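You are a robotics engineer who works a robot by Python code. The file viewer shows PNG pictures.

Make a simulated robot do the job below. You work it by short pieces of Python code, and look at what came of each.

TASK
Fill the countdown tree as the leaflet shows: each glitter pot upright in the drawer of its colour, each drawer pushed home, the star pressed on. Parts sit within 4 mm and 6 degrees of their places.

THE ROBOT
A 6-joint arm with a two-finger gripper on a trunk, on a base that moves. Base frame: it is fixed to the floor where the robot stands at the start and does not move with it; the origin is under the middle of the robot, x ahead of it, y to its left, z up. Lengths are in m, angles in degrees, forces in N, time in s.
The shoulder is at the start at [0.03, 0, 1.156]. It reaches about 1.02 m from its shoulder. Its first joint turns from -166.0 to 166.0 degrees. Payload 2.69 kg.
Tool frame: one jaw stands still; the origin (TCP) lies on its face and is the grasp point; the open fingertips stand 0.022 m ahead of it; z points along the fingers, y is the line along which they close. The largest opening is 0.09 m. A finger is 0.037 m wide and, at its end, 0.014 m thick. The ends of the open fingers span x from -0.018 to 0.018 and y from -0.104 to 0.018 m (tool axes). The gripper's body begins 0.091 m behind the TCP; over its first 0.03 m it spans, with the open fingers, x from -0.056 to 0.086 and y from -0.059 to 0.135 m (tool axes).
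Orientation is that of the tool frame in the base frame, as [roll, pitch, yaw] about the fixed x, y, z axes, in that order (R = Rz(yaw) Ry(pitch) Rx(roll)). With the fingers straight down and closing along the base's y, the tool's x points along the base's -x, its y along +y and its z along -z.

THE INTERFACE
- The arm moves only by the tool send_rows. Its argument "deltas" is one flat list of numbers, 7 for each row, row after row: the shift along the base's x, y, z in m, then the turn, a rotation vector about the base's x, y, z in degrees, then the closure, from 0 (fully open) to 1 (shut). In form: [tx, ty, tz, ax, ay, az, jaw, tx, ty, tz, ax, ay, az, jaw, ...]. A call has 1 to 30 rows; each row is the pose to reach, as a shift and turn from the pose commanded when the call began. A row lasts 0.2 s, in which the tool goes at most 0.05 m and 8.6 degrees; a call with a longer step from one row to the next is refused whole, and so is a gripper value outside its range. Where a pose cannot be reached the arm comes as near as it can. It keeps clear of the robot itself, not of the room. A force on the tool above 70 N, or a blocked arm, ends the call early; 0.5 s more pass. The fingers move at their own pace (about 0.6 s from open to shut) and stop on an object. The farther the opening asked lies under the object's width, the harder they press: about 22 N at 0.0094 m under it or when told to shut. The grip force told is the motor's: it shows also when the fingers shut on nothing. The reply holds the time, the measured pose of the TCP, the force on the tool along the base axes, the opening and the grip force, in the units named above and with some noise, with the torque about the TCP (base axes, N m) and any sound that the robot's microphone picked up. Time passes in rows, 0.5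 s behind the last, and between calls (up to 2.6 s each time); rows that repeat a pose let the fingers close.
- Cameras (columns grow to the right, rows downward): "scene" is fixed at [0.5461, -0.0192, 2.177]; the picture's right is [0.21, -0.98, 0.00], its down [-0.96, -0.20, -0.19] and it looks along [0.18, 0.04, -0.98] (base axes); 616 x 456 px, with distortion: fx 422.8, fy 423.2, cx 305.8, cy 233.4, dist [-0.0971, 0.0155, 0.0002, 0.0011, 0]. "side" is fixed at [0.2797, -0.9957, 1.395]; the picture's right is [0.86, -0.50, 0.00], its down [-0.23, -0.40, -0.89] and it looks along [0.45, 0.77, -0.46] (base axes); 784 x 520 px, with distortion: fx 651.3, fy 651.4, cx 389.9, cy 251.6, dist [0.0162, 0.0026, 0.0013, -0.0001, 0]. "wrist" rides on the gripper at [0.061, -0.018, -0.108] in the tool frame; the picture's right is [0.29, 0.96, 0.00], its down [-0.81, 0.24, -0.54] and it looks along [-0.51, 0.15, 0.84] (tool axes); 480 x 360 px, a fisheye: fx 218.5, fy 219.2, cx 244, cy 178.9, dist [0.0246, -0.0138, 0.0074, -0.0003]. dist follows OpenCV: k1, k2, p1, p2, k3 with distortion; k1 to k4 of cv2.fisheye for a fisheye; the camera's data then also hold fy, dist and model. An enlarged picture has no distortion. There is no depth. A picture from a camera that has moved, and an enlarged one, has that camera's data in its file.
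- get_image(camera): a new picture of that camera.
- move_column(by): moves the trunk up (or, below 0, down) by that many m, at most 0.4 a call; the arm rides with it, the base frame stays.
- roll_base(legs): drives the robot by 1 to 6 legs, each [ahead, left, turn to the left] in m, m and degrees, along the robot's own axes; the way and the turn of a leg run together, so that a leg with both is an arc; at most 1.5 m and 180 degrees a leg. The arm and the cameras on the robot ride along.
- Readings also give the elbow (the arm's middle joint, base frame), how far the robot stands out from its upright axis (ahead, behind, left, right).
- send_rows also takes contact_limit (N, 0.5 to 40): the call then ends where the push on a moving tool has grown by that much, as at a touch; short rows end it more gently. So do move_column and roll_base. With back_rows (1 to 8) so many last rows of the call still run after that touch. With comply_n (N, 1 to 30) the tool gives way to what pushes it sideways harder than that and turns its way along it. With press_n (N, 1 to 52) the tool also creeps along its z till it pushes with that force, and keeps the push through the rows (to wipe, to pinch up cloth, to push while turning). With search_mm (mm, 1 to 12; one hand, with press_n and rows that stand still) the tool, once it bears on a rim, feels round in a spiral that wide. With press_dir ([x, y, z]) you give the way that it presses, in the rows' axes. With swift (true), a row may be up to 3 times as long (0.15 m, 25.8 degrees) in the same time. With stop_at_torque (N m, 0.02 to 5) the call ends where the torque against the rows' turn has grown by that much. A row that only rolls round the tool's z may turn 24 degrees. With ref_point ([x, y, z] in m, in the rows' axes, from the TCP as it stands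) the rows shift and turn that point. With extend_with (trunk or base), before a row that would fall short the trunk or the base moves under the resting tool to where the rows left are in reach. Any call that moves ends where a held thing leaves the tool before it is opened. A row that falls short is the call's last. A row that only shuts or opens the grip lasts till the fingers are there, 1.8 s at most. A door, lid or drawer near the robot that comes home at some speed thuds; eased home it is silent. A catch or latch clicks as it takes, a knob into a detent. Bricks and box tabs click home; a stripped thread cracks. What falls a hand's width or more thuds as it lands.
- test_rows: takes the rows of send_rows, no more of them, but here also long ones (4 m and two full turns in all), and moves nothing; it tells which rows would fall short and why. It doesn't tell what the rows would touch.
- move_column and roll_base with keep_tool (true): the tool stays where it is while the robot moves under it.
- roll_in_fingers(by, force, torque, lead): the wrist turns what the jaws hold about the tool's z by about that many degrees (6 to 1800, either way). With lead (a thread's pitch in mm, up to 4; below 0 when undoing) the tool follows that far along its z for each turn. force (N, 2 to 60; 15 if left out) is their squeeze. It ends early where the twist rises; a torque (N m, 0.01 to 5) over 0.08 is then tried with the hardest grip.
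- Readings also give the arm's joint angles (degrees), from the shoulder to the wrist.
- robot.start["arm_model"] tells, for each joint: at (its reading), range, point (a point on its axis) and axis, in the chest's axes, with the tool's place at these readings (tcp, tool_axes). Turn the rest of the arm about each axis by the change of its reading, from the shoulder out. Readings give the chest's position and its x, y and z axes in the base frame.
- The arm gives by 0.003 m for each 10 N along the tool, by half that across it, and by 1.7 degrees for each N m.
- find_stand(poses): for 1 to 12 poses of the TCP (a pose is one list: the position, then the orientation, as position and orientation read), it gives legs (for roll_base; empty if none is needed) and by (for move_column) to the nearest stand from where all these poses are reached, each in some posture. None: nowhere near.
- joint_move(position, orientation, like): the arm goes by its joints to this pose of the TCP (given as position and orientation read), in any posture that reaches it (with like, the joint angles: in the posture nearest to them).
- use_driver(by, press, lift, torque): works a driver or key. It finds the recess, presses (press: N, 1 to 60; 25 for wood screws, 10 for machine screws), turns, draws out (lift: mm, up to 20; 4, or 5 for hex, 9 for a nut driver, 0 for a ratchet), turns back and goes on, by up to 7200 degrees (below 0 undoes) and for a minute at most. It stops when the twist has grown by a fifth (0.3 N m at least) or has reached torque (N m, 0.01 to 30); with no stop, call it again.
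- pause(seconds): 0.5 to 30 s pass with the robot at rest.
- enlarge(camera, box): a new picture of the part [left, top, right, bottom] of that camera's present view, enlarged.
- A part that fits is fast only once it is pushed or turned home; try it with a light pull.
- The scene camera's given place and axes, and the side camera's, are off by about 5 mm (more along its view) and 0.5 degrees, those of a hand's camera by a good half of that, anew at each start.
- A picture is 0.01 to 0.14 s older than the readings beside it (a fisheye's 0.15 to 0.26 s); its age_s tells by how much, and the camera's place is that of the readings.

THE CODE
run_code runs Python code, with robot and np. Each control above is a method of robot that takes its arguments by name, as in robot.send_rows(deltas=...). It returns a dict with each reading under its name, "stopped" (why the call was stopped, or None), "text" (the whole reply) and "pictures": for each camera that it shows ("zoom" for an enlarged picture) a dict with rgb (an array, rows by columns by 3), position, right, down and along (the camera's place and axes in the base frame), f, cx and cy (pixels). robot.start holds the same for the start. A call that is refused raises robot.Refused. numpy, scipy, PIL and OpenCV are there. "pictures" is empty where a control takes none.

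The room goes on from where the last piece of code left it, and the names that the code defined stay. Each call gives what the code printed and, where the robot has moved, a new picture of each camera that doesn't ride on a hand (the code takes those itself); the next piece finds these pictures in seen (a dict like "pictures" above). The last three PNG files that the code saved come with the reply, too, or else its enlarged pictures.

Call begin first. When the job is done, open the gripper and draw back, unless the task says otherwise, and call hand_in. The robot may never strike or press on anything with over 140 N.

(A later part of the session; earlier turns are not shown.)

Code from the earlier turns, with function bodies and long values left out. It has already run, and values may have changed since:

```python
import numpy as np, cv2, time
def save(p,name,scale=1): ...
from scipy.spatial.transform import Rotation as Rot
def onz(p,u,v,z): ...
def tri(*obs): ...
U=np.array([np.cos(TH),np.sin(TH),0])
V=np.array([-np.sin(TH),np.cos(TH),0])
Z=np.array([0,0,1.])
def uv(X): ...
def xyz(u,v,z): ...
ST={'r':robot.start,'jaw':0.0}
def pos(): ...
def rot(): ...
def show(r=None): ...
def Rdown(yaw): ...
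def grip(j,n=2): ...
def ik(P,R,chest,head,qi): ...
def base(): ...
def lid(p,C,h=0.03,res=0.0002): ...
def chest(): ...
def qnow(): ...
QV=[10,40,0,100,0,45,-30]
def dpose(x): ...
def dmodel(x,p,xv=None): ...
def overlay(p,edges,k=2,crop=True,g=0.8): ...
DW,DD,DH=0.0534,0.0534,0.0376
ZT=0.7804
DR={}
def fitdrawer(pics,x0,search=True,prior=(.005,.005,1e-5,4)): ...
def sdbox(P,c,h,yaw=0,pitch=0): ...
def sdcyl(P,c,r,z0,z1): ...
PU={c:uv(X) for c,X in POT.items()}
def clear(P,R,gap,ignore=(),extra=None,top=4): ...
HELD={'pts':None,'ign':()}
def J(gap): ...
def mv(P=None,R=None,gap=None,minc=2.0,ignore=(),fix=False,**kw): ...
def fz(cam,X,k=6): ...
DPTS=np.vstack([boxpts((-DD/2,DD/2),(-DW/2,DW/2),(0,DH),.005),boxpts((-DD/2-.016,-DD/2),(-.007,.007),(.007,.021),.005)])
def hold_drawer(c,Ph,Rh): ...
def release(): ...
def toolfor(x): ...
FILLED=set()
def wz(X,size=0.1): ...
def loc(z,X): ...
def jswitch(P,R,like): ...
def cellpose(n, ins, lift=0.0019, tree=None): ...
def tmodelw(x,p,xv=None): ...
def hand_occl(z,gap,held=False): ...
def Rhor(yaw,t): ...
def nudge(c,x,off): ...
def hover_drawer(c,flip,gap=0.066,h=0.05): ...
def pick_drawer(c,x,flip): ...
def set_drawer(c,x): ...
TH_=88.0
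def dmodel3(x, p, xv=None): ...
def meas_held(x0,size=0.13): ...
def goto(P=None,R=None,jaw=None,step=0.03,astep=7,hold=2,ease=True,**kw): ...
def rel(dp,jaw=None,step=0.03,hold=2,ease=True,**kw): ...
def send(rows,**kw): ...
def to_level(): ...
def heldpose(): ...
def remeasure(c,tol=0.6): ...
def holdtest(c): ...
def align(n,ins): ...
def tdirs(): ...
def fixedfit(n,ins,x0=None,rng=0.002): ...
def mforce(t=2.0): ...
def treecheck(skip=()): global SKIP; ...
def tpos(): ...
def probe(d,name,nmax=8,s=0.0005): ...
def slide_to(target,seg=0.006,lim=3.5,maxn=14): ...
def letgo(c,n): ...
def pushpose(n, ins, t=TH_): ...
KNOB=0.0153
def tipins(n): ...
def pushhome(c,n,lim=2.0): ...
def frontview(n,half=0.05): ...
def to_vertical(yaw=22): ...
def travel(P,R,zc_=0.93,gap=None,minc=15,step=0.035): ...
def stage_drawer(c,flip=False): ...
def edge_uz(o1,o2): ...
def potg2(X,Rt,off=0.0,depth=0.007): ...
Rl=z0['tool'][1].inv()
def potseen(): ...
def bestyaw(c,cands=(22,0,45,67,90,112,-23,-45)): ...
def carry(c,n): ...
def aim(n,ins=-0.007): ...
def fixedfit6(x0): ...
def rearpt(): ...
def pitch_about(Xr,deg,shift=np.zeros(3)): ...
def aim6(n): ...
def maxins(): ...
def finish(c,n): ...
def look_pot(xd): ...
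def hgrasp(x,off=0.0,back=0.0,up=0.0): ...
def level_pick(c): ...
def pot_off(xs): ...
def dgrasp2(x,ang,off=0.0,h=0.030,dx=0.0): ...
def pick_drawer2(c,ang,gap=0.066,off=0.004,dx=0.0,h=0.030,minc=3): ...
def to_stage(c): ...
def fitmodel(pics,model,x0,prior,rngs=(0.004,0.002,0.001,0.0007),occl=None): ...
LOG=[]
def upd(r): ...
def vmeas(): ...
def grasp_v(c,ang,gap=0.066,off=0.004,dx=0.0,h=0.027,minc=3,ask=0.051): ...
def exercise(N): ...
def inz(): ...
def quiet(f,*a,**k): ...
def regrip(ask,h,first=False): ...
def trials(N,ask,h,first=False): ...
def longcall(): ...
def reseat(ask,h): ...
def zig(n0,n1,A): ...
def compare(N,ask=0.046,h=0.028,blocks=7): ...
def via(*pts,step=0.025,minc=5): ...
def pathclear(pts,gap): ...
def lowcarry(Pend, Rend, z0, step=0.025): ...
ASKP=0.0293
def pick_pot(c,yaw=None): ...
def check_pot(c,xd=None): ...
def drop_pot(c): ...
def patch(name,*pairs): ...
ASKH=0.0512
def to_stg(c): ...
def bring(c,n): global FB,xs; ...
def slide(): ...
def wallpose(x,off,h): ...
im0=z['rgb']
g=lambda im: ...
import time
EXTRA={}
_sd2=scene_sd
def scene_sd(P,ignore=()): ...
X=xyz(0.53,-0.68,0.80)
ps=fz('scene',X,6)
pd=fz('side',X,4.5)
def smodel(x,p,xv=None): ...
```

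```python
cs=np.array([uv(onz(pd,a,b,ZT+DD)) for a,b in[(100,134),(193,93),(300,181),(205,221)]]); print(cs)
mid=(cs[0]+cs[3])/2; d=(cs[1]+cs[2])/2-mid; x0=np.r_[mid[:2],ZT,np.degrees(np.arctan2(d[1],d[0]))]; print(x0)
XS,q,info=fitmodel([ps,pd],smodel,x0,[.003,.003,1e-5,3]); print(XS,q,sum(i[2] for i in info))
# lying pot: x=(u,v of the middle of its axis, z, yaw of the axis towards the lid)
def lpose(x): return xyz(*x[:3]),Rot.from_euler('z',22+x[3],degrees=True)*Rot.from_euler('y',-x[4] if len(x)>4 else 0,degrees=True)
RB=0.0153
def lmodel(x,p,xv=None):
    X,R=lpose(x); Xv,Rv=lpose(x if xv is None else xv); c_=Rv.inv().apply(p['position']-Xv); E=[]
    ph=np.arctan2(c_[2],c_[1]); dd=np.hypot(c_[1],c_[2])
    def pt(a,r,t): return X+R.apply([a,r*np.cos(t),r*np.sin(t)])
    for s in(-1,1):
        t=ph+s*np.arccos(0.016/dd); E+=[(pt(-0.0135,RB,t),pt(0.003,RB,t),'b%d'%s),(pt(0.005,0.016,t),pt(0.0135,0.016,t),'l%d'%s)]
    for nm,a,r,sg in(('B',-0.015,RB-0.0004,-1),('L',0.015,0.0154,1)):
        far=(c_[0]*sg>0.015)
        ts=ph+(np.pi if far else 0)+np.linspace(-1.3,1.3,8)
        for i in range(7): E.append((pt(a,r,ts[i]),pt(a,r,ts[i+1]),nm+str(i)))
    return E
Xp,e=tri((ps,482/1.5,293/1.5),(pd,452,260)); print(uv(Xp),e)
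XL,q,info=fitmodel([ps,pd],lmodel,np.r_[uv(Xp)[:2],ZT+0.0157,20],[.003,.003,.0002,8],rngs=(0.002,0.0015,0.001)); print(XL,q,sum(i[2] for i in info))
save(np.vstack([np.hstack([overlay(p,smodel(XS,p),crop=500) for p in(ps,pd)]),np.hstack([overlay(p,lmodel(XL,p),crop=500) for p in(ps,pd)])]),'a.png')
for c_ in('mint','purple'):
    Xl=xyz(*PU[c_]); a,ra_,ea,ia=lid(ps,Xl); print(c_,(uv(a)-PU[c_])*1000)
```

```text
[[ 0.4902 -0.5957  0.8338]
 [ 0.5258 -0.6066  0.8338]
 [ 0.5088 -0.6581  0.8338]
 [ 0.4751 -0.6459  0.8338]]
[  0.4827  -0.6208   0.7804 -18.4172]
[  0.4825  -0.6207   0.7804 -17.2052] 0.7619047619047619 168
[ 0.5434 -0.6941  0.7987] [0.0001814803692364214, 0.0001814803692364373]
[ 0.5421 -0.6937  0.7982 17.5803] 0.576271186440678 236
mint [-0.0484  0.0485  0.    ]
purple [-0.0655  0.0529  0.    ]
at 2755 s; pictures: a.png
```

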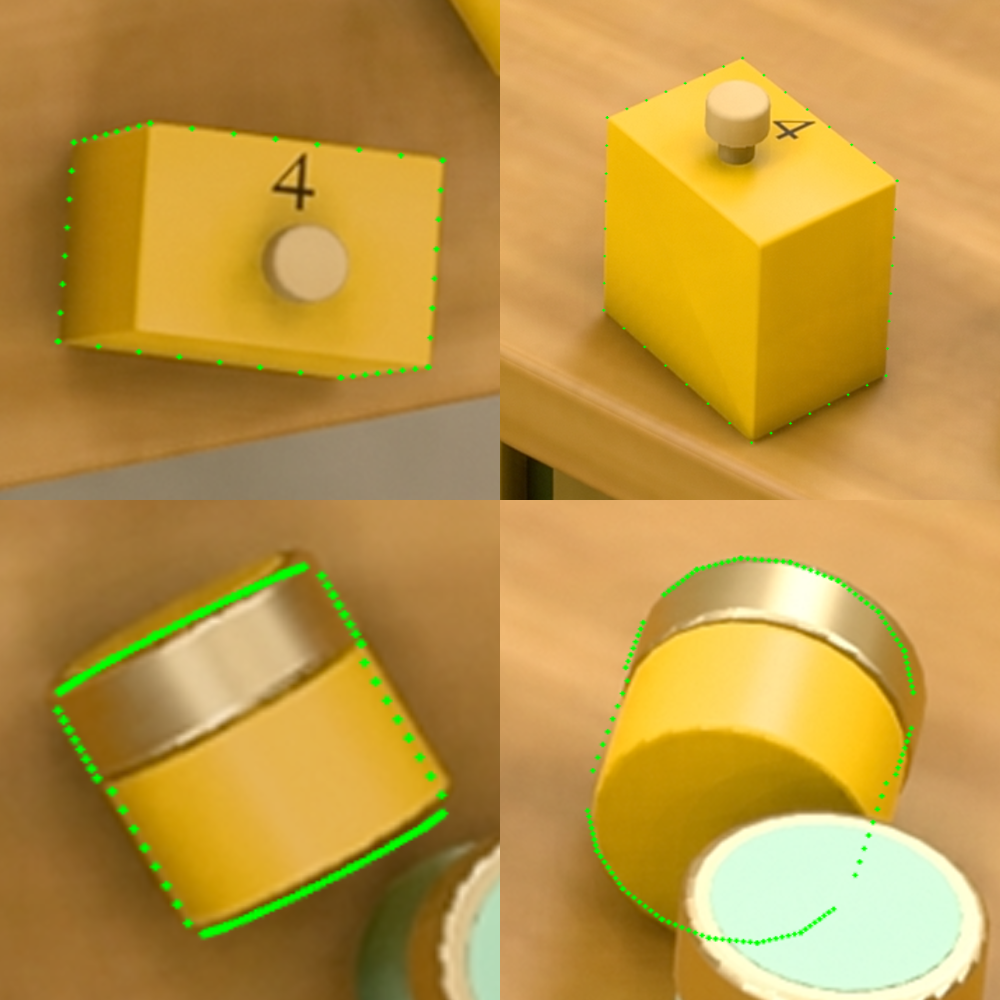

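```python
XL=np.array([.543,-.694,ZT+.0165,17.6])
EXTRA['d_yellow']=lambda Q: np.minimum(sdbox(Q,[XS[0]+np.cos(np.radians(XS[3]))*DH/2,XS[1]+np.sin(np.radians(XS[3]))*DH/2,ZT+DD/2],[DH/2,DW/2,DD/2],XS[3]),sdcyl(Q,[XS[0]+.0134,XS[1]-.004],.0075,ZT,ZT+DD+KNOB))
EXTRA['p_yellow']=lambda Q: sdbox(Q,XL[:3],[.0155,.0165,.017],XL[3])
Ph0=np.array([-0.0262,-0.0264,0.0282]); Rh0=Rhor(0,TH_).inv()
def rolled(ue,v,yaw,pitch,lift=0.004):
    # drawer pose (6) with its rear bottom edge at (ue,v,ZT+lift), pitched by 'pitch' (90 = standing on its back)
    R=Rot.from_euler('z',22+yaw,degrees=True)*Rot.from_euler('y',pitch,degrees=True)
    return np.r_[uv(xyz(ue,v,ZT+lift)-R.apply([DD/2,0,0])),yaw,pitch,0]
def tf(x): X,R=dpose(x); Rt=R*Rh0.inv(); return X-Rt.apply(Ph0),Rt
for v_ in(-0.55,-0.58):
    q=np.array([10,40,0,120,0,20,140.])
    for pch in(90,80,70,60,45,30,15,0):
        P,R=tf(rolled(.545,v_,0.5,pch)); q,e=ik(P,R,chest(),base()[2],q); print(v_,pch,np.round(q),round(e,4),clear(P,R,0.054,('d_yellow',),Rh0.apply(DPTS)+Ph0,3))
Pg,Rg=tf(np.r_[XS[:2],ZT+DD/2,XS[3],90,0]); Pg=Pg+Rg.apply([0,0.004,0]); print(uv(Pg),clear(Pg,Rg,0.066)); print(ik(Pg,Rg,chest(),base()[2],[10,40,0,120,0,20,140.]),qnow())
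```

```text
-0.55 90 [ 13.  39.   0. 108.  -2.  35. 146.] 0.0 [(4.0, 'table', 'held'), (71.1, 'balm', 'moving'), (77.4, 'p_yellow', 'fixed')]
-0.55 80 [ 17.  35.   0. 116.  13.  23. 129.] 0.0 [(4.0, 'table', 'held'), (75.8, 'balm', 'held'), (77.4, 'p_yellow', 'fixed')]
-0.55 70 [ 21.  33.   0. 123.  49.  16.  90.] 0.0 [(4.0, 'table', 'held'), (77.5, 'balm', 'held'), (77.6, 'p_yellow', 'fixed')]
-0.55 60 [ 25.  33.   0. 129.  93.  20.  42.] 0.0 [(4.0, 'table', 'held'), (77.9, 'p_yellow', 'fixed'), (80.5, 'balm', 'held')]
-0.55 45 [ 33.  36.   0. 135. 116.  39.  11.] 0.0 [(4.0, 'table', 'held'), (77.0, 'p_mint', 'handle'), (78.9, 'p_yellow', 'fixed')]
-0.55 30 [ 41.  45.   0. 137. 118.  59.  -2.] 0.0 [(4.0, 'table', 'held'), (73.9, 'p_mint', 'handle'), (80.6, 'p_yellow', 'fixed')]
-0.55 15 [ 47.  56.   0. 135. 114.  77. -11.] 0.0 [(4.0, 'table', 'held'), (74.7, 'p_mint', 'handle'), (82.9, 'p_yellow', 'fixed')]
-0.55 0 [ 50.  69.   0. 129. 108.  93. -17.] 0.0 [(4.0, 'table', 'held'), (79.2, 'p_mint', 'handle'), (85.2, 'p_yellow', 'fixed')]
-0.58 90 [ 16.  40.   0. 105.  -2.  37. 144.] 0.0 [(4.0, 'table', 'held'), (47.4, 'p_yellow', 'fixed'), (69.1, 'balm', 'moving')]
-0.58 80 [ 19.  37.   0. 112.  12.  25. 127.] 0.0 [(4.0, 'table', 'held'), (47.5, 'p_yellow', 'fixed'), (76.5, 'balm', 'held')]
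-0.58 70 [ 24.  35.   0. 119.  44.  19.  93.] 0.0 [(4.0, 'table', 'held'), (47.8, 'p_yellow', 'fixed'), (78.2, 'balm', 'held')]
-0.58 60 [ 28.  34.   0. 125.  84.  21.  49.] 0.0 [(4.0, 'table', 'held'), (48.3, 'p_yellow', 'fixed'), (81.2, 'balm', 'held')]
-0.58 45 [ 36.  38.   0. 131. 110.  38.  16.] 0.0 [(4.0, 'table', 'held'), (49.9, 'p_yellow', 'fixed'), (76.8, 'p_mint', 'handle')]
-0.58 30 [ 43.  45.   0. 133. 114.  57.   2.] 0.0 [(4.0, 'table', 'held'), (52.3, 'p_yellow', 'fixed'), (73.8, 'p_mint', 'handle')]
-0.58 15 [ 48.  56.   0. 131. 111.  75.  -7.] 0.0 [(4.0, 'table', 'held'), (54.5, 'p_yellow', 'fixed'), (74.5, 'p_mint', 'handle')]
-0.58 0 [ 51.  68.   0. 125. 106.  92. -12.] 0.0 [(4.0, 'table', 'held'), (56.6, 'p_yellow', 'fixed'), (78.1, 'p_mint', 'fixed')]
[ 0.4995 -0.6577  0.8344] [(3.7, 'd_yellow', 'fixed'), (13.9, 'p_yellow', 'fixed'), (23.3, 'p_mint', 'fixed'), (31.4, 'table', 'fixed')]
(array([ 25.4033,  39.2576,   0.    , 108.3129,  -1.8061,  34.3025, 151.5152]), np.float64(2.696084002834033e-12)) [ -3.6  14.8   0.  117.    0.2  48.1 -18. ]
at 2755 s; pictures: none, as the robot has not moved
```

```python
print(mv(xyz(0.56,-0.58,0.96),Rdown(-40),minc=15)); print(mv(xyz(0.54,-0.62,0.96),Rdown(-120),minc=15))
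print(mv(Pg+[0,0,0.07],Rg,minc=15)); print(mv(Pg+[0,0,0.032],Rg,step=0.015,minc=3)); show()
Xc=xyz(XS[0]+.018,XS[1]-.005,ZT+0.04); z=wz(Xc,0.13)
x,q,info=fitmodel([z],smodel,XS,[.003,.003,.001,1],occl=hand_occl(z,0.066)); print('seen',x-XS,round(q,2),sum(i[2] for i in info))
save(overlay(z,smodel(x,z),crop=False),'a.png',0.7); save(fz('side',Xc,4),'b.png')
```

```text
(95.2, 'd_yellow', 'moving')
(92.0, 'd_yellow', 'fixed')
(40.8, 'd_yellow', 'fixed')
(10.9, 'd_yellow', 'fixed')
uvz [ 0.5001 -0.659   0.8653] ori [179.7, 1.9, 4.7] F [0.3, -0.1, 0.0] gap 0.0659 grip 0.0 q [25.4, 35.1, 0.0, 108.9, -2.0, 37.3, 151.8] stop None []
seen [ 0.0003 -0.0006 -0.0003  0.311 ] 0.98 83
at 2766 s; pictures: scene, side, a.png, b.png
```

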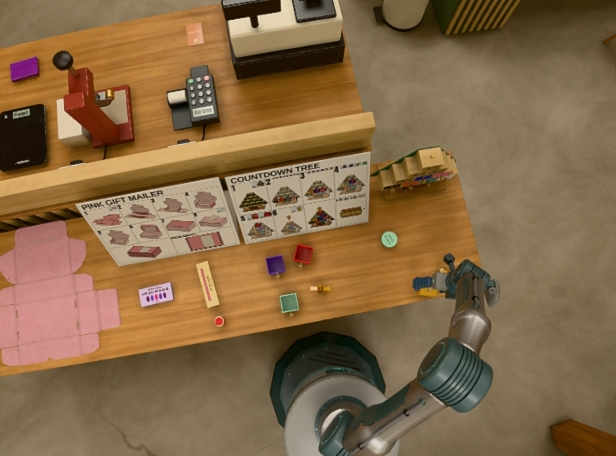

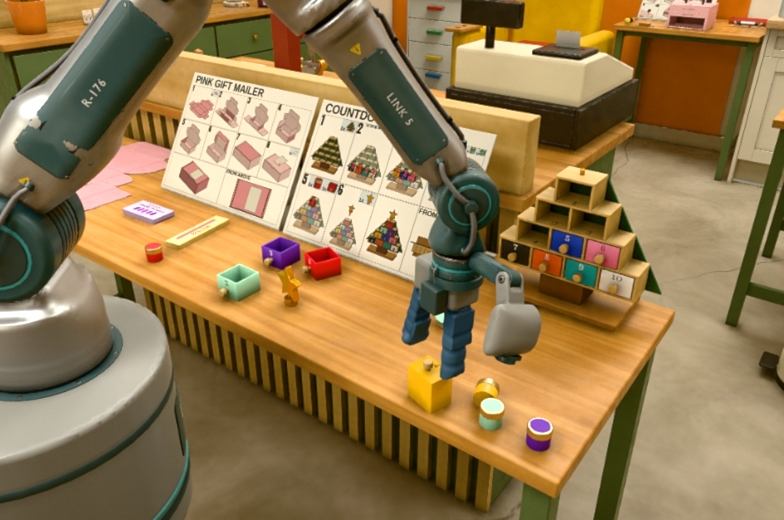

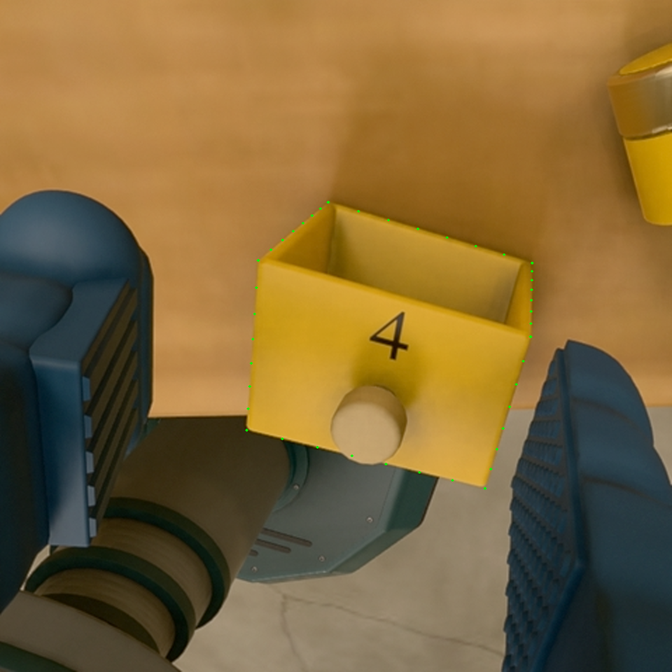

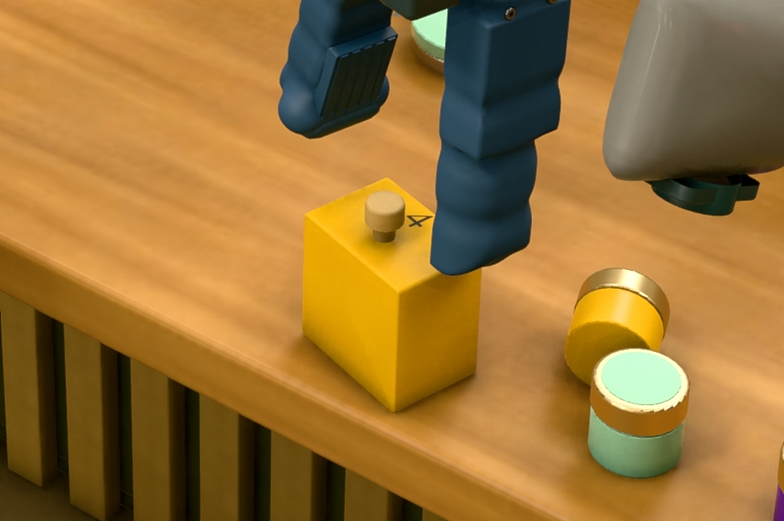

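```python
print(mv(Pg+[0,0,-0.001],Rg,step=0.006,contact_limit=3,minc=1.5))
rel(Rg.apply([0,-0.0032,0]),step=0.002); grip(J(0.057)); grip(J(ASKH),3); show()
z=wz(Xc,0.13); x,q,info=fitmodel([z],smodel,XS,[.003,.003,.002,1],occl=hand_occl(z,0.054)); print('seen',x-XS,round(q,2))
X_,R_=dpose(np.r_[x[:2],x[2]+DD/2,x[3],90,0]); Ph=loc(z,X_); Rh=z['tool'][1].inv()*R_; print(np.round(Ph*1000,1),np.round((Rhor(0,TH_)*Rh).as_euler('xyz',degrees=True),2))
assert 0.052<ST['r']['finger_gap']<0.0555 and q>0.6
hold_drawer('yellow',Ph,Rh); del EXTRA['d_yellow']
rel([0,0,0.003],step=0.002)
for w in (rolled(.515,-.60,-12,90,0.003),rolled(.548,-.55,0.5,90,0.004)): print(mv(*toolfor(w),step=0.008,astep=3,minc=1),ST['r']['finger_gap'])
show(); z=wz(dpose(rolled(.548,-.55,0.5,90))[0]+0.018*U,0.13); save(overlay(z,dmodel(rolled(.548,-.55,0.5,90),z),crop=False),'a.png',0.7)
```

```text
(3.7, 'd_yellow', 'fixed')
uvz [ 0.4994 -0.6558  0.8338] ori [-179.5, 2.3, 4.8] F [0.8, 0.1, -0.2] gap 0.0538 grip 5.9 q [25.3, 38.5, 0.0, 109.3, -1.3, 34.2, 151.4] stop None []
seen [-0.0021  0.0014  0.0001 -0.0901] 0.96
[-25.  -26.   27.6] [ 0.01 -0.22 -0.55]
(3.0, 'table', 'held') 0.0538
(2.9, 'table', 'held') 0.0538
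uvz [ 0.5743 -0.5752  0.8377] ori [-179.2, 2.2, 22.3] F [-0.2, 0.2, 0.3] gap 0.0538 grip 6.0 q [13.1, 38.5, 0.0, 108.3, -1.1, 35.2, 145.8] stop None []
at 2779 s; pictures: scene, side, a.png
```

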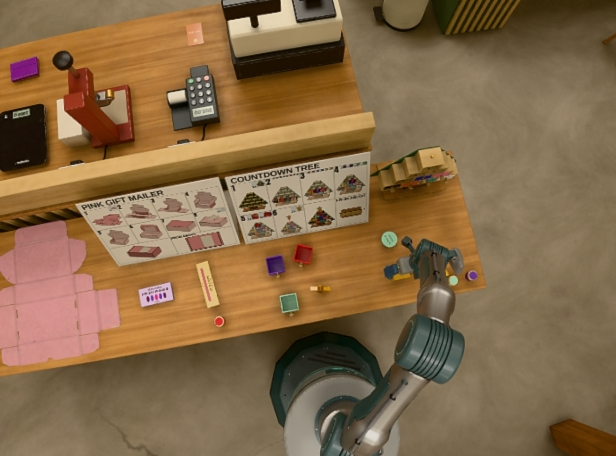

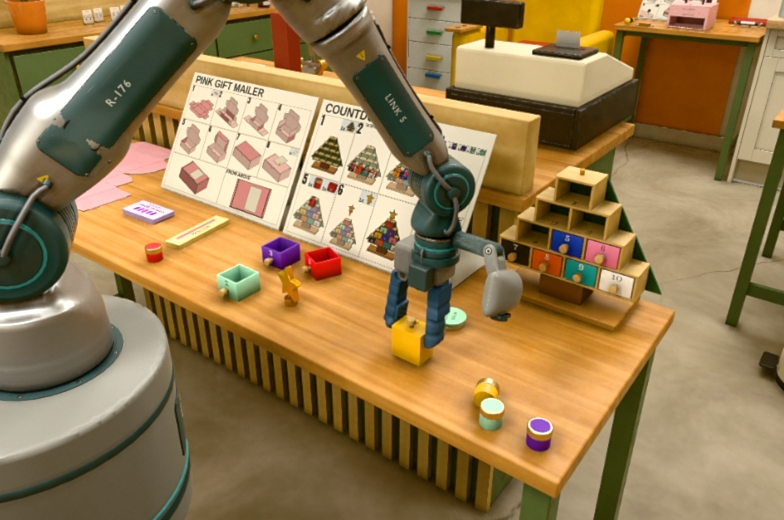

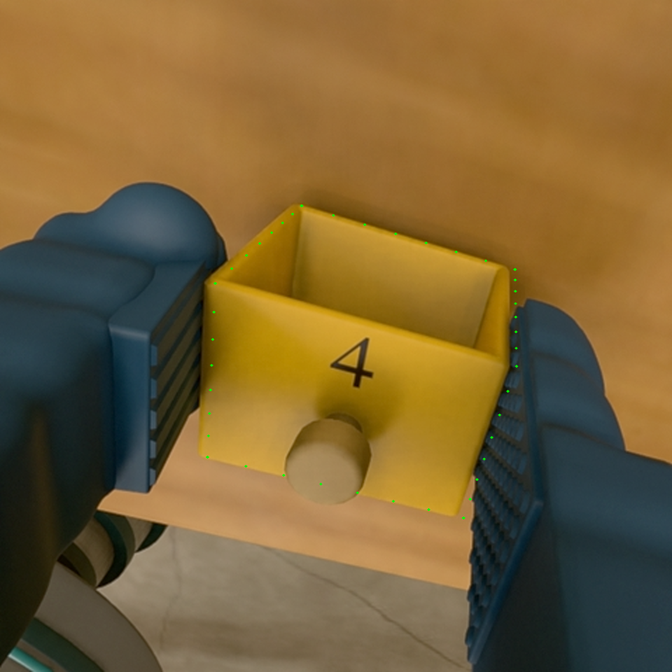

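```python
def posrows(poses):
    P0,R0=pos(),rot(); return [(P-P0,(R*R0.inv()).as_rotvec(degrees=True),ST['jaw']) for P,R in poses]
def testrows(poses):
    fl=[]
    for dp,rv,j in posrows(poses): fl+=list(map(float,dp))+list(map(float,rv))+[float(j)]
    return robot.test_rows(deltas=fl)['text']
poses=[toolfor(rolled(.548,-.55,0.5,p_,0.006)) for p_ in np.linspace(90,0,19)]
t=testrows(poses); print(t)
print(min(clear(P,R,0.054,HELD['ign'],HELD['pts'],1)[0] for P,R in poses))
```

```text
every row is in reach
(6.0, 'table', 'held')
at 2779 s; pictures: scene, side
```

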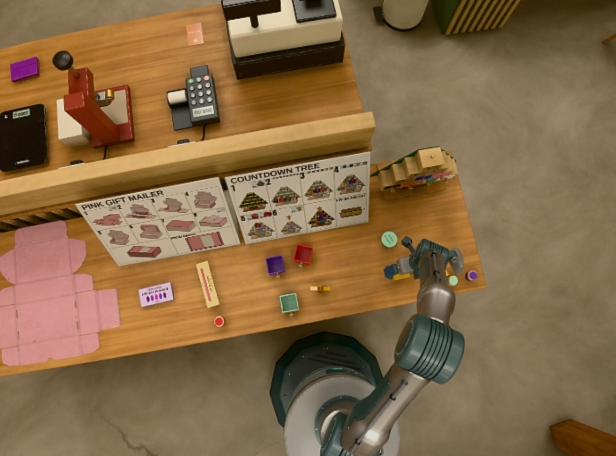

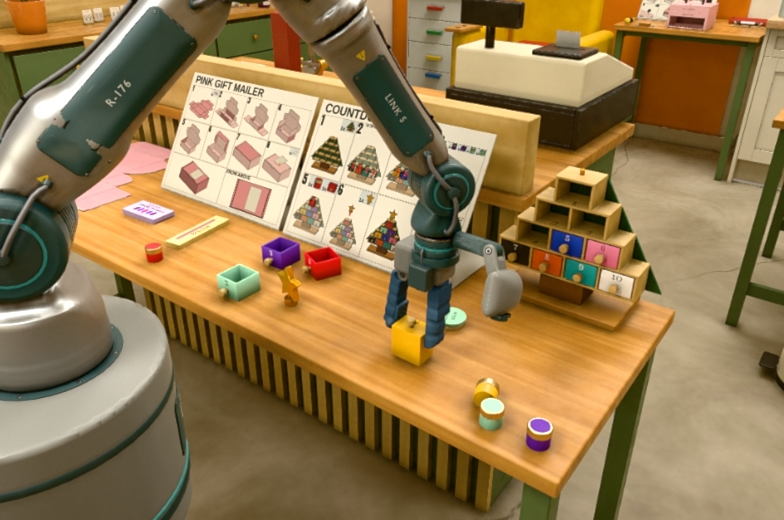

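```python
def dorows(poses,**kw):
    r=send(posrows(list(poses)+[poses[-1]]*2),**kw); show()
    if r['stopped']: raise Exception(r['stopped'])
for a,b,N in((90,66,20),(66,40,20),(40,0,22)):
    dorows([toolfor(rolled(.548,-.55,0.5,p_,0.006)) for p_ in np.linspace(a,b,N+1)[1:]])
z1,x1,Ph,Rh=meas_held(heldpose()); save(overlay(z1,dmodel3(x1,z1),crop=False),'a.png',0.7)
```

```text
uvz [ 0.5512 -0.5756  0.8446] ori [-180.0, -21.8, 22.8] F [-0.8, 0.4, -1.1] gap 0.0538 grip 6.0 q [22.4, 32.1, 0.0, 125.5, 67.5, 16.4, 70.6] stop None []
uvz [ 0.5237 -0.5767  0.8419] ori [-179.0, -47.7, 22.4] F [0.2, 0.2, 0.0] gap 0.0538 grip 5.9 q [35.5, 38.0, 0.0, 136.2, 116.4, 45.0, 7.7] stop None []
uvz [ 0.4956 -0.5768  0.8117] ori [177.9, -87.7, 25.1] F [-0.6, 0.1, 0.6] gap 0.0538 grip 5.9 q [49.3, 68.0, 0.0, 129.3, 108.0, 93.3, -16.7] stop None []
held [ 0.5203 -0.5494  0.7858  0.5599 -0.3034  0.011 ] 1.0 59 gap 0.0538 in hand [-24.75 -25.86  27.77] [-0.03 -0.56 -0.55]
at 2793 s; pictures: scene, side, a.png
```

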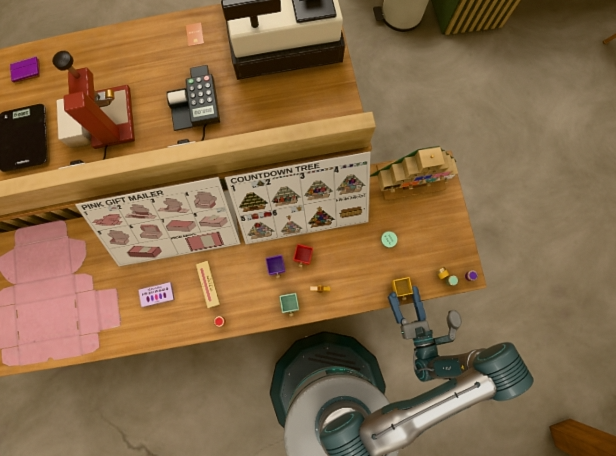

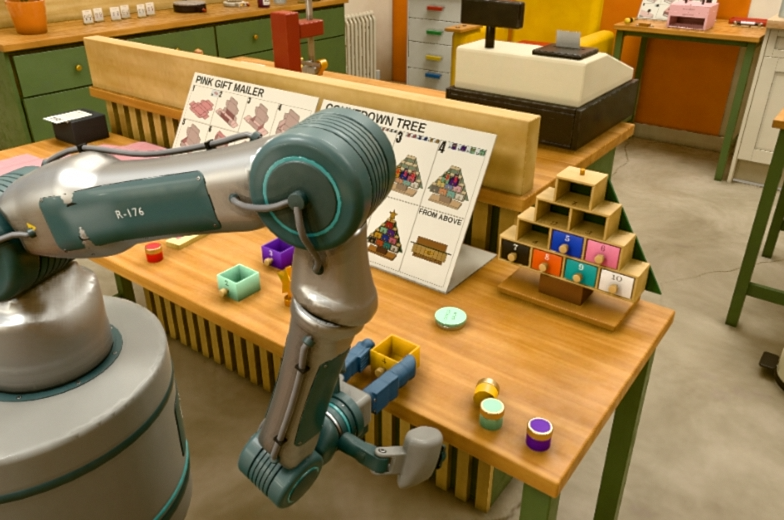

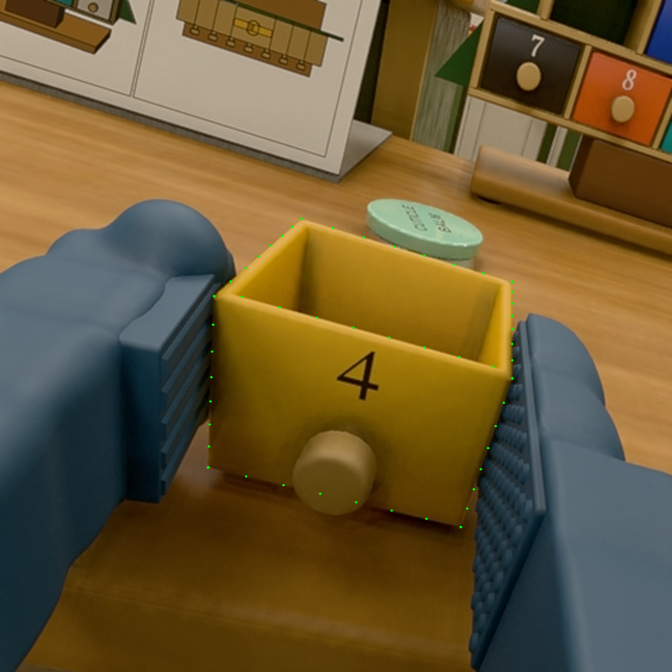

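```python
hold_drawer('yellow',Ph,Rh)
XT=np.array([.543,-.545,ZT,0.5])
def lmeas():
    z1,x1,Ph,Rh=quiet(meas_held,heldpose()); return z1,x1,Ph,Rh
def lreseat(ask,dz=0.0,hh=0.0262):
    # put the drawer down, take it again in the standard place, lift 3 mm
    z1,x1,Ph,Rh=lmeas(); hold_drawer('yellow',Ph,Rh)
    low=min((rot().apply(HELD['pts'])+pos())[:,2])-ZT
    if low>0.0003: rel([0,0,-low-0.0003],step=0.0015)
    grip(J(0.059),2)
    for k in range(2):
        z1,x1,Ph,Rh=lmeas(); e=Ph-np.array([-hh,-0.0272,0.0282+dz])
        assert np.abs(e).max()<0.012,e
        hold_drawer('yellow',Ph,Rh)
        if np.abs(e).max()>0.001: rel(rot().apply(e),step=0.002); HELD['P']=Ph-e
    grip(J(ask),3); rel([0,0,0.0035],step=0.002)
    z1,x1,Ph,Rh=lmeas(); hold_drawer('yellow',Ph,Rh); return Ph,Rh
def sweep(speed,k0):
    # 30 rows of a sideways to-and-fro about XT, peak speed as given
    A=0.035; w=speed/A*0.2; P,R=toolfor(XT+[0,0,0.0035,0]); rows=[]
    for k in range(1,31):
        ph=(k0+k)*w; rows.append((P+V*A*np.sin(ph)+U*0.006*np.sin(ph*1.5),R))
    return send(posrows(rows))
def trial(ask,speed,T_,dz=0.0,hh=0.0262,maxev=3):
    t=0; ev=[]
    while t<T_ and len(ev)<maxev:
        Pa,Ra=lreseat(ask,dz,hh); mv(*toolfor(XT+[0,0,0.0035,0]),step=0.006,minc=0.5); k0=0; g=ST['r']['finger_gap']; f=ST['r']['grasp_force']
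        while t<T_:
            t0=ST['r']['clock']; r=sweep(speed,k0); k0+=30; t+=r['clock']-t0
            z1,x1,Pb,Rb=lmeas(); d=(Pb-Pa)*1000; a=np.degrees((Rb*Ra.inv()).magnitude())
            if r['stopped'] or np.abs(d).max()>0.7 or a>0.8:
                ev.append((round(t),np.round(d,1),round(a,1),g,r['finger_gap'],f,bool(r['stopped']))); print('EVENT',ev[-1]); save(overlay(z1,dmodel3(x1,z1),crop=False),'a.png',0.5)
                if r['stopped']: return ev
                break
            Pa,Ra=Pb,Rb
    print('ask',ask,'speed',speed,'time',round(t),'events',len(ev),'force',ST['r']['grasp_force'],np.round(Pa*1000,1),np.round((Rhor(0,TH_)*Ra).as_euler('xyz',degrees=True),2)); return ev
mv(*toolfor(XT+[0,0,0.004,0]),step=0.006)
w0=time.time(); ev=trial(0.043,0.09,100); print(time.time()-w0)
```

```text
EVENT (26, array([-1.8, -0.1,  1.7]), np.float64(0.3), 0.0532, 0.053, 21.9, False)
ask 0.043 speed 0.09 time 102 events 1 force 22.0 [-26.  -25.8  28.7] [-0.4  -0.89  0.15]
172.52647066116333
at 2912 s; pictures: scene, side, a.png
```

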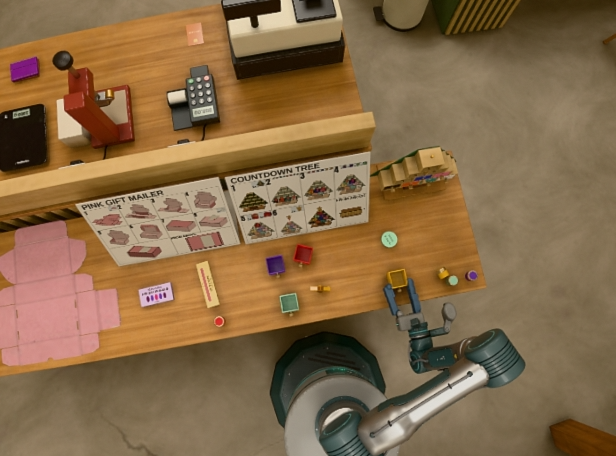

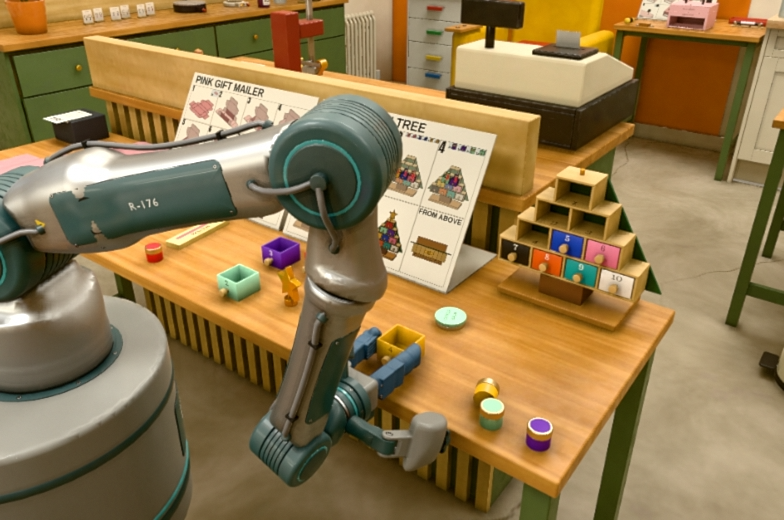

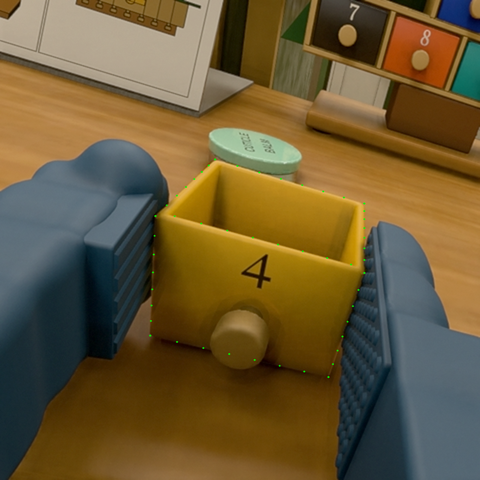

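```python
w0=time.time(); ev=trial(0.043,0.02,200); print(time.time()-w0)
```

```text
ask 0.043 speed 0.02 time 204 events 0 force 21.9 [-26.  -26.   28.5] [ 0.14 -1.15  0.28]
316.1625621318817
at 3125 s; pictures: scene, side, 2409_zoom.png, 2411_zoom.png, 2413_zoom.png
```

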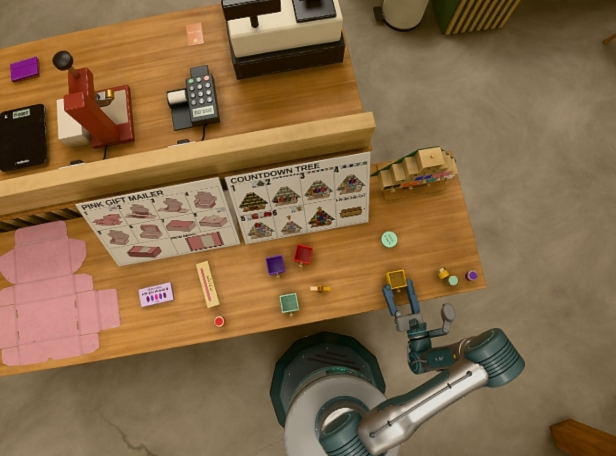

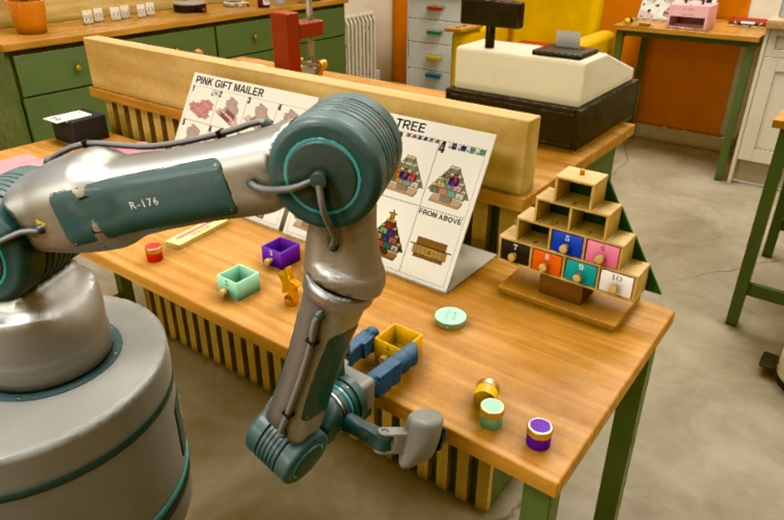

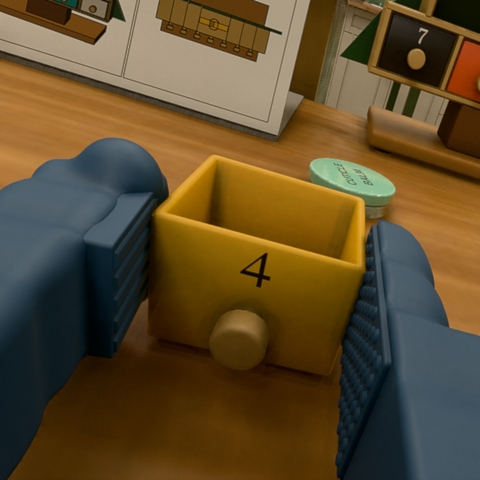

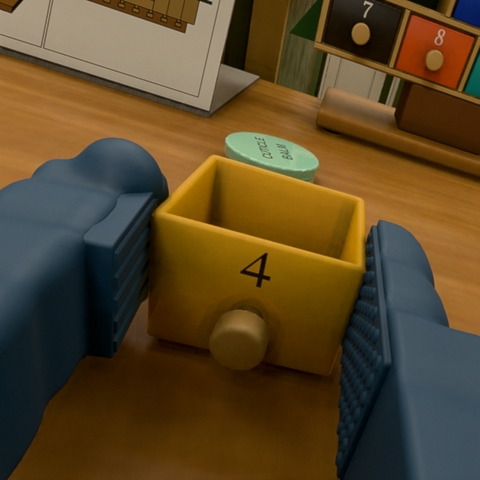

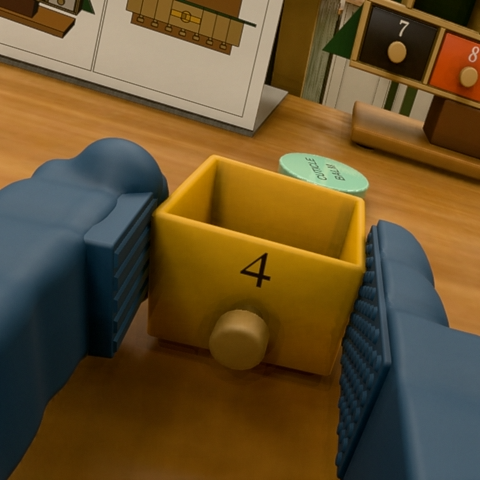

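```python
z1,x1,Ph,Rh=lmeas(); hold_drawer('yellow',Ph,Rh)
SY=np.array([.520,-.548,ZT,0.5])
mv(*toolfor(SY+[0,0,0.0035,0]),step=0.005,minc=0.5)
r=rel([0,0,-0.0055],step=0.0007,ease=False,contact_limit=2.0); print(heldpose(),r['stopped'])
grip(J(0.062)); DR['yellow']=SY.copy(); release(); rel(rot().apply([0,0.002,0]),step=0.002); rel(-0.045*U+0.003*Z,step=0.012)
mv(pos()+[0,0,0.09],step=0.025); 
x,q,info=fitdrawer([fz('scene',xyz(*SY[:3])+[0,0,.02])],SY); DR['yellow']=x; print(x,q)
# pot grasp from above: camera side toward the lid
OFFA=0.009
def lgrasp(x,off,hz=0.0245):
    X,R=lpose(x[:4]); Rt=Rhor(22+x[3],0)
    return np.r_[(X+R.apply([OFFA,-0.016-off,0]))[:2],ZT+hz],Rt
Pg,Rg=lgrasp(XL,0.003); print(uv(Pg),clear(Pg,Rg,0.044,top=6)); print(ik(Pg,Rg,chest(),base()[2],[10,40,0,120,0,20,140.]))
```

```text
[ 0.5188 -0.5465  0.78    0.7304 -0.1558  0.0639] stopped in row 7: the force on the tool changed by as much as was asked; the commanded pose now lies on the row's line, as far along as the tool got
[ 0.5193 -0.545   0.7804  0.2682] 0.6071428571428571
[ 0.5573 -0.7094  0.8049] [(2.5, 'p_yellow', 'fixed'), (2.5, 'table', 'fixed'), (13.6, 'p_mint', 'fixed'), (47.4, 'p_purple', 'fixed'), (65.9, 'd_yellow', 'moving'), (100.0, 'k_yellow', 'moving')]
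(array([ 24.8411,  48.8399,   0.    ,  93.5215,  -0.027 ,  37.7663, 115.7857]), np.float64(2.1551713777658695e-10))
at 3135 s; pictures: scene, side, 2415_zoom.png, 2422_zoom.png
```

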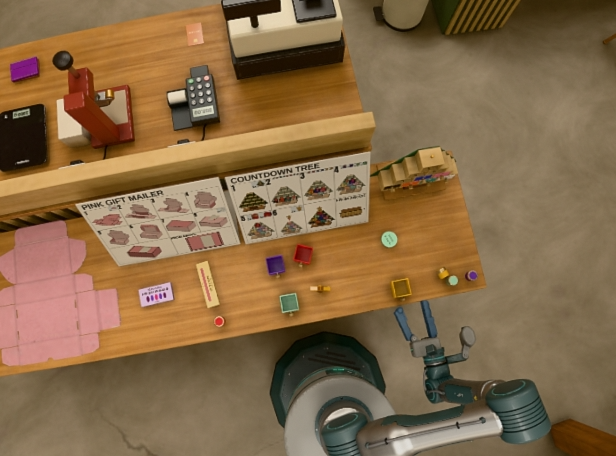

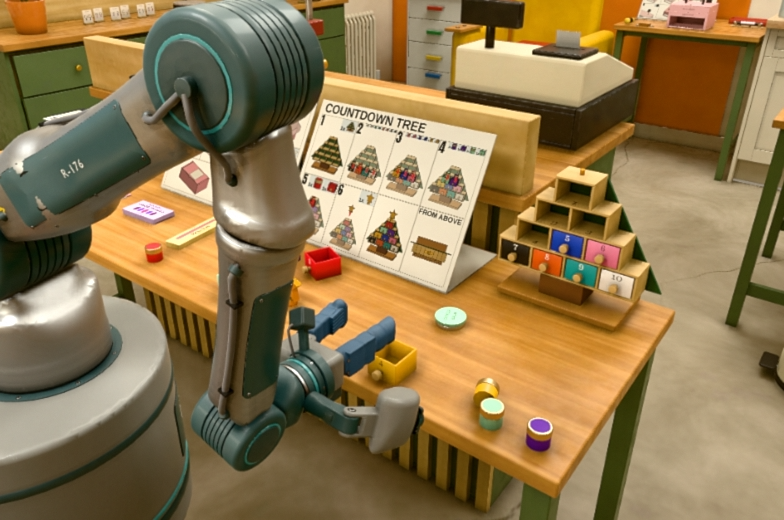

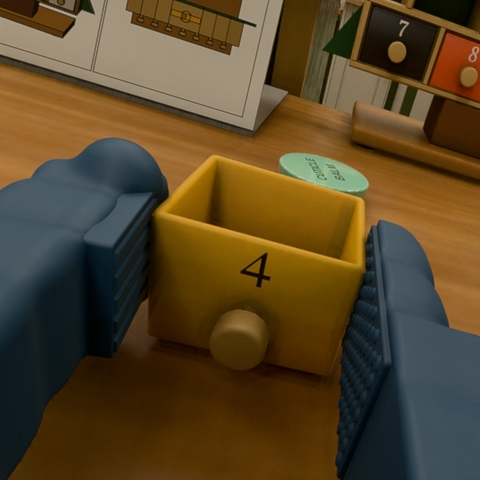

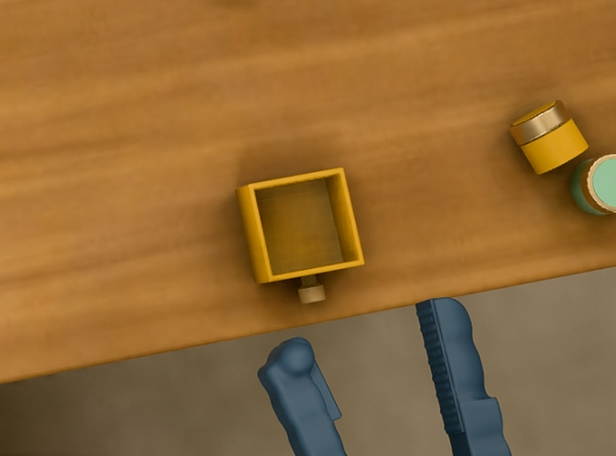

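```python
print(mv(xyz(0.50,-0.66,0.93),minc=15)); print(mv(xyz(0.54,-0.68,0.93),Rhor(22.5,45),astep=5,minc=15)); print(mv(xyz(0.555,-0.70,0.92),Rhor(22.5,0),astep=3,minc=15))
print(mv(Pg+[0,0,0.08],Rg,gap=0.044,minc=15)); print(mv(Pg+[0,0,0.040],Rg,step=0.015,minc=5)); show()
z=wz(xyz(*XL[:3]),0.09)
x,q,info=fitmodel([z],lmodel,XL,[.003,.003,.0003,5],rngs=(0.002,0.0015,0.001),occl=hand_occl(z,0.044)); print('seen',x-XL,round(q,2),sum(i[2] for i in info))
save(overlay(z,lmodel(x,z),crop=False),'a.png',0.8); save(fz('side',xyz(*XL[:3])+[0,0,0.02],6),'b.png')
```

```text
(68.0, 'd_yellow', 'moving')
(88.4, 'd_yellow', 'moving')
(83.6, 'p_yellow', 'fixed')
(49.1, 'p_yellow', 'fixed')
(9.3, 'p_yellow', 'fixed')
uvz [ 0.5569 -0.7087  0.8435] ori [180.0, -0.3, 39.9] F [0.0, 1.0, -0.3] gap 0.0438 grip 0.0 q [25.3, 44.0, 0.0, 94.7, 0.4, 40.9, 114.9] stop None []
seen [0.0003 0.0014 0.001  1.5357] 0.8 252
at 3148 s; pictures: scene, side, a.png, b.png
```

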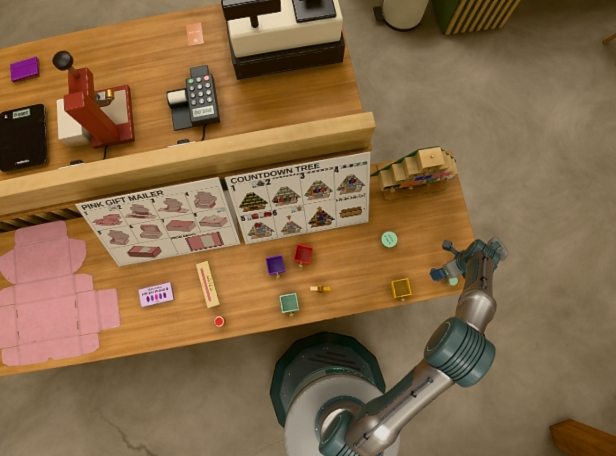

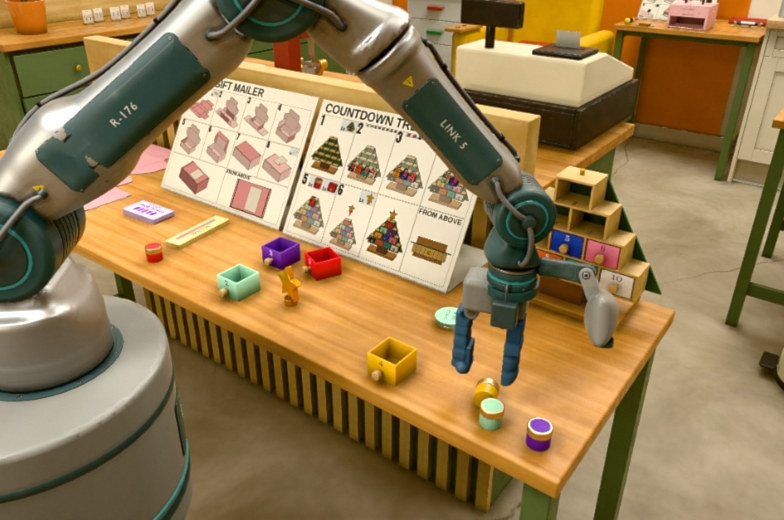

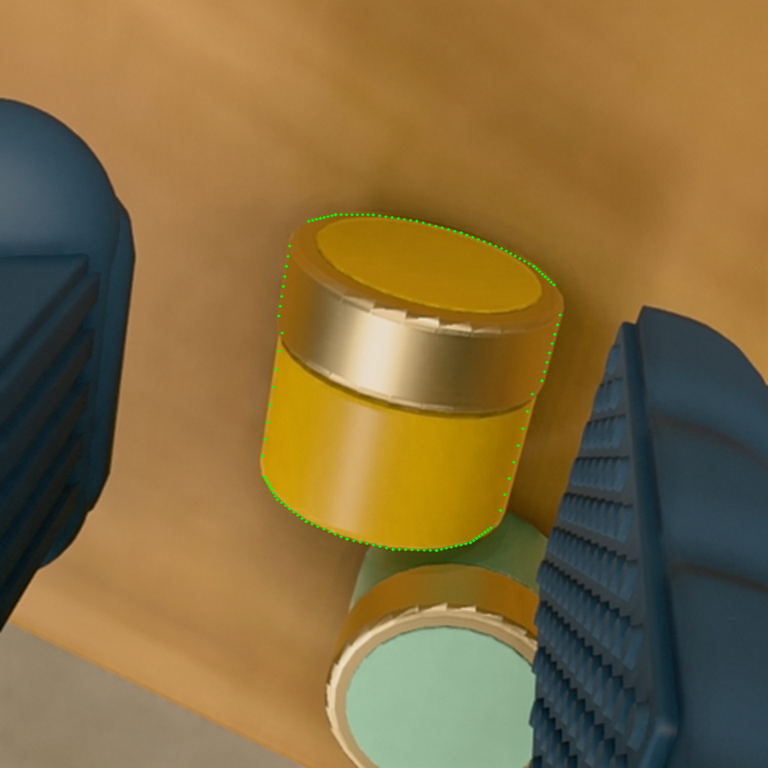

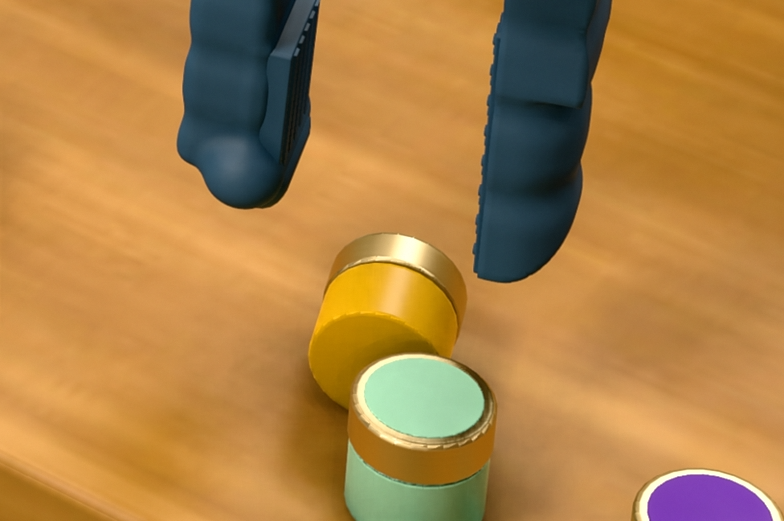

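```python
xm=(x+XL)/2; xm[2]=XL[2]; Pg,Rg=lgrasp(xm,0.003,0.0248)
mv(np.r_[Pg[:2],pos()[2]],Rg); print(mv(Pg,Rg,step=0.005,contact_limit=2.5,minc=1)); show()
z=wz(xyz(*XL[:3]),0.09); x,q,info=fitmodel([z],lmodel,xm,[.003,.003,.001,5],rngs=(0.002,0.0015,0.001),occl=hand_occl(z,0.044)); Pl=loc(z,lpose(x)[0]); print(x-xm,q,np.round(Pl*1000,1))
assert q>0.5 and abs(Pl[1]+0.019)<0.003
rel(Rg.apply([0,Pl[1]+0.0163,0]),step=0.002); grip(J(0.036)); grip(J(ASKP-0.0005),3); show()
z=wz(xyz(*XL[:3]),0.09); x,q,info=fitmodel([z],lmodel,x,[.003,.003,.001,5],rngs=(0.002,0.0015,0.001),occl=hand_occl(z,0.032)); Pl=loc(z,lpose(x)[0]); print(x-xm,q,np.round(Pl*1000,1)); im0=overlay(z,lmodel(x,z),crop=False)
rel([0,0,0.004],step=0.002); show()
z=wz(xyz(*XL[:3])+[0,0,0.004],0.09); x,q,info=fitmodel([z],lmodel,np.r_[x+[0,0,0.004,0],0],[.003,.003,.001,5,5],rngs=(0.002,0.0015,0.001),occl=hand_occl(z,0.032)); Pl=loc(z,lpose(x)[0]); Rl=z['tool'][1].inv()*lpose(x)[1]; print(x,q,np.round(Pl*1000,1),Rl.apply([1,0,0]))
save(np.hstack([im0,overlay(z,lmodel(x,z),crop=False)]),'a.png',0.6)
```

```text
(1.7, 'p_yellow', 'fixed')
uvz [ 0.5555 -0.7085  0.805 ] ori [179.7, -0.1, 40.4] F [0.2, 0.4, 0.5] gap 0.0438 grip 0.1 q [25.1, 47.8, 0.0, 95.1, -0.2, 36.7, 114.9] stop None []
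[ 0.0011 -0.0015  0.0025  1.4362] 0.777292576419214 [ -6.4 -15.8   6.3]
Traceback (most recent call last):
  File "code125", line 4, in <module>
    assert q>0.5 and abs(Pl[1]+0.019)<0.003
           ^^^^^^^^^^^^^^^^^^^^^^^^^^^^^^^^
AssertionError
at 3151 s; pictures: scene, side, 2434_zoom.png
```

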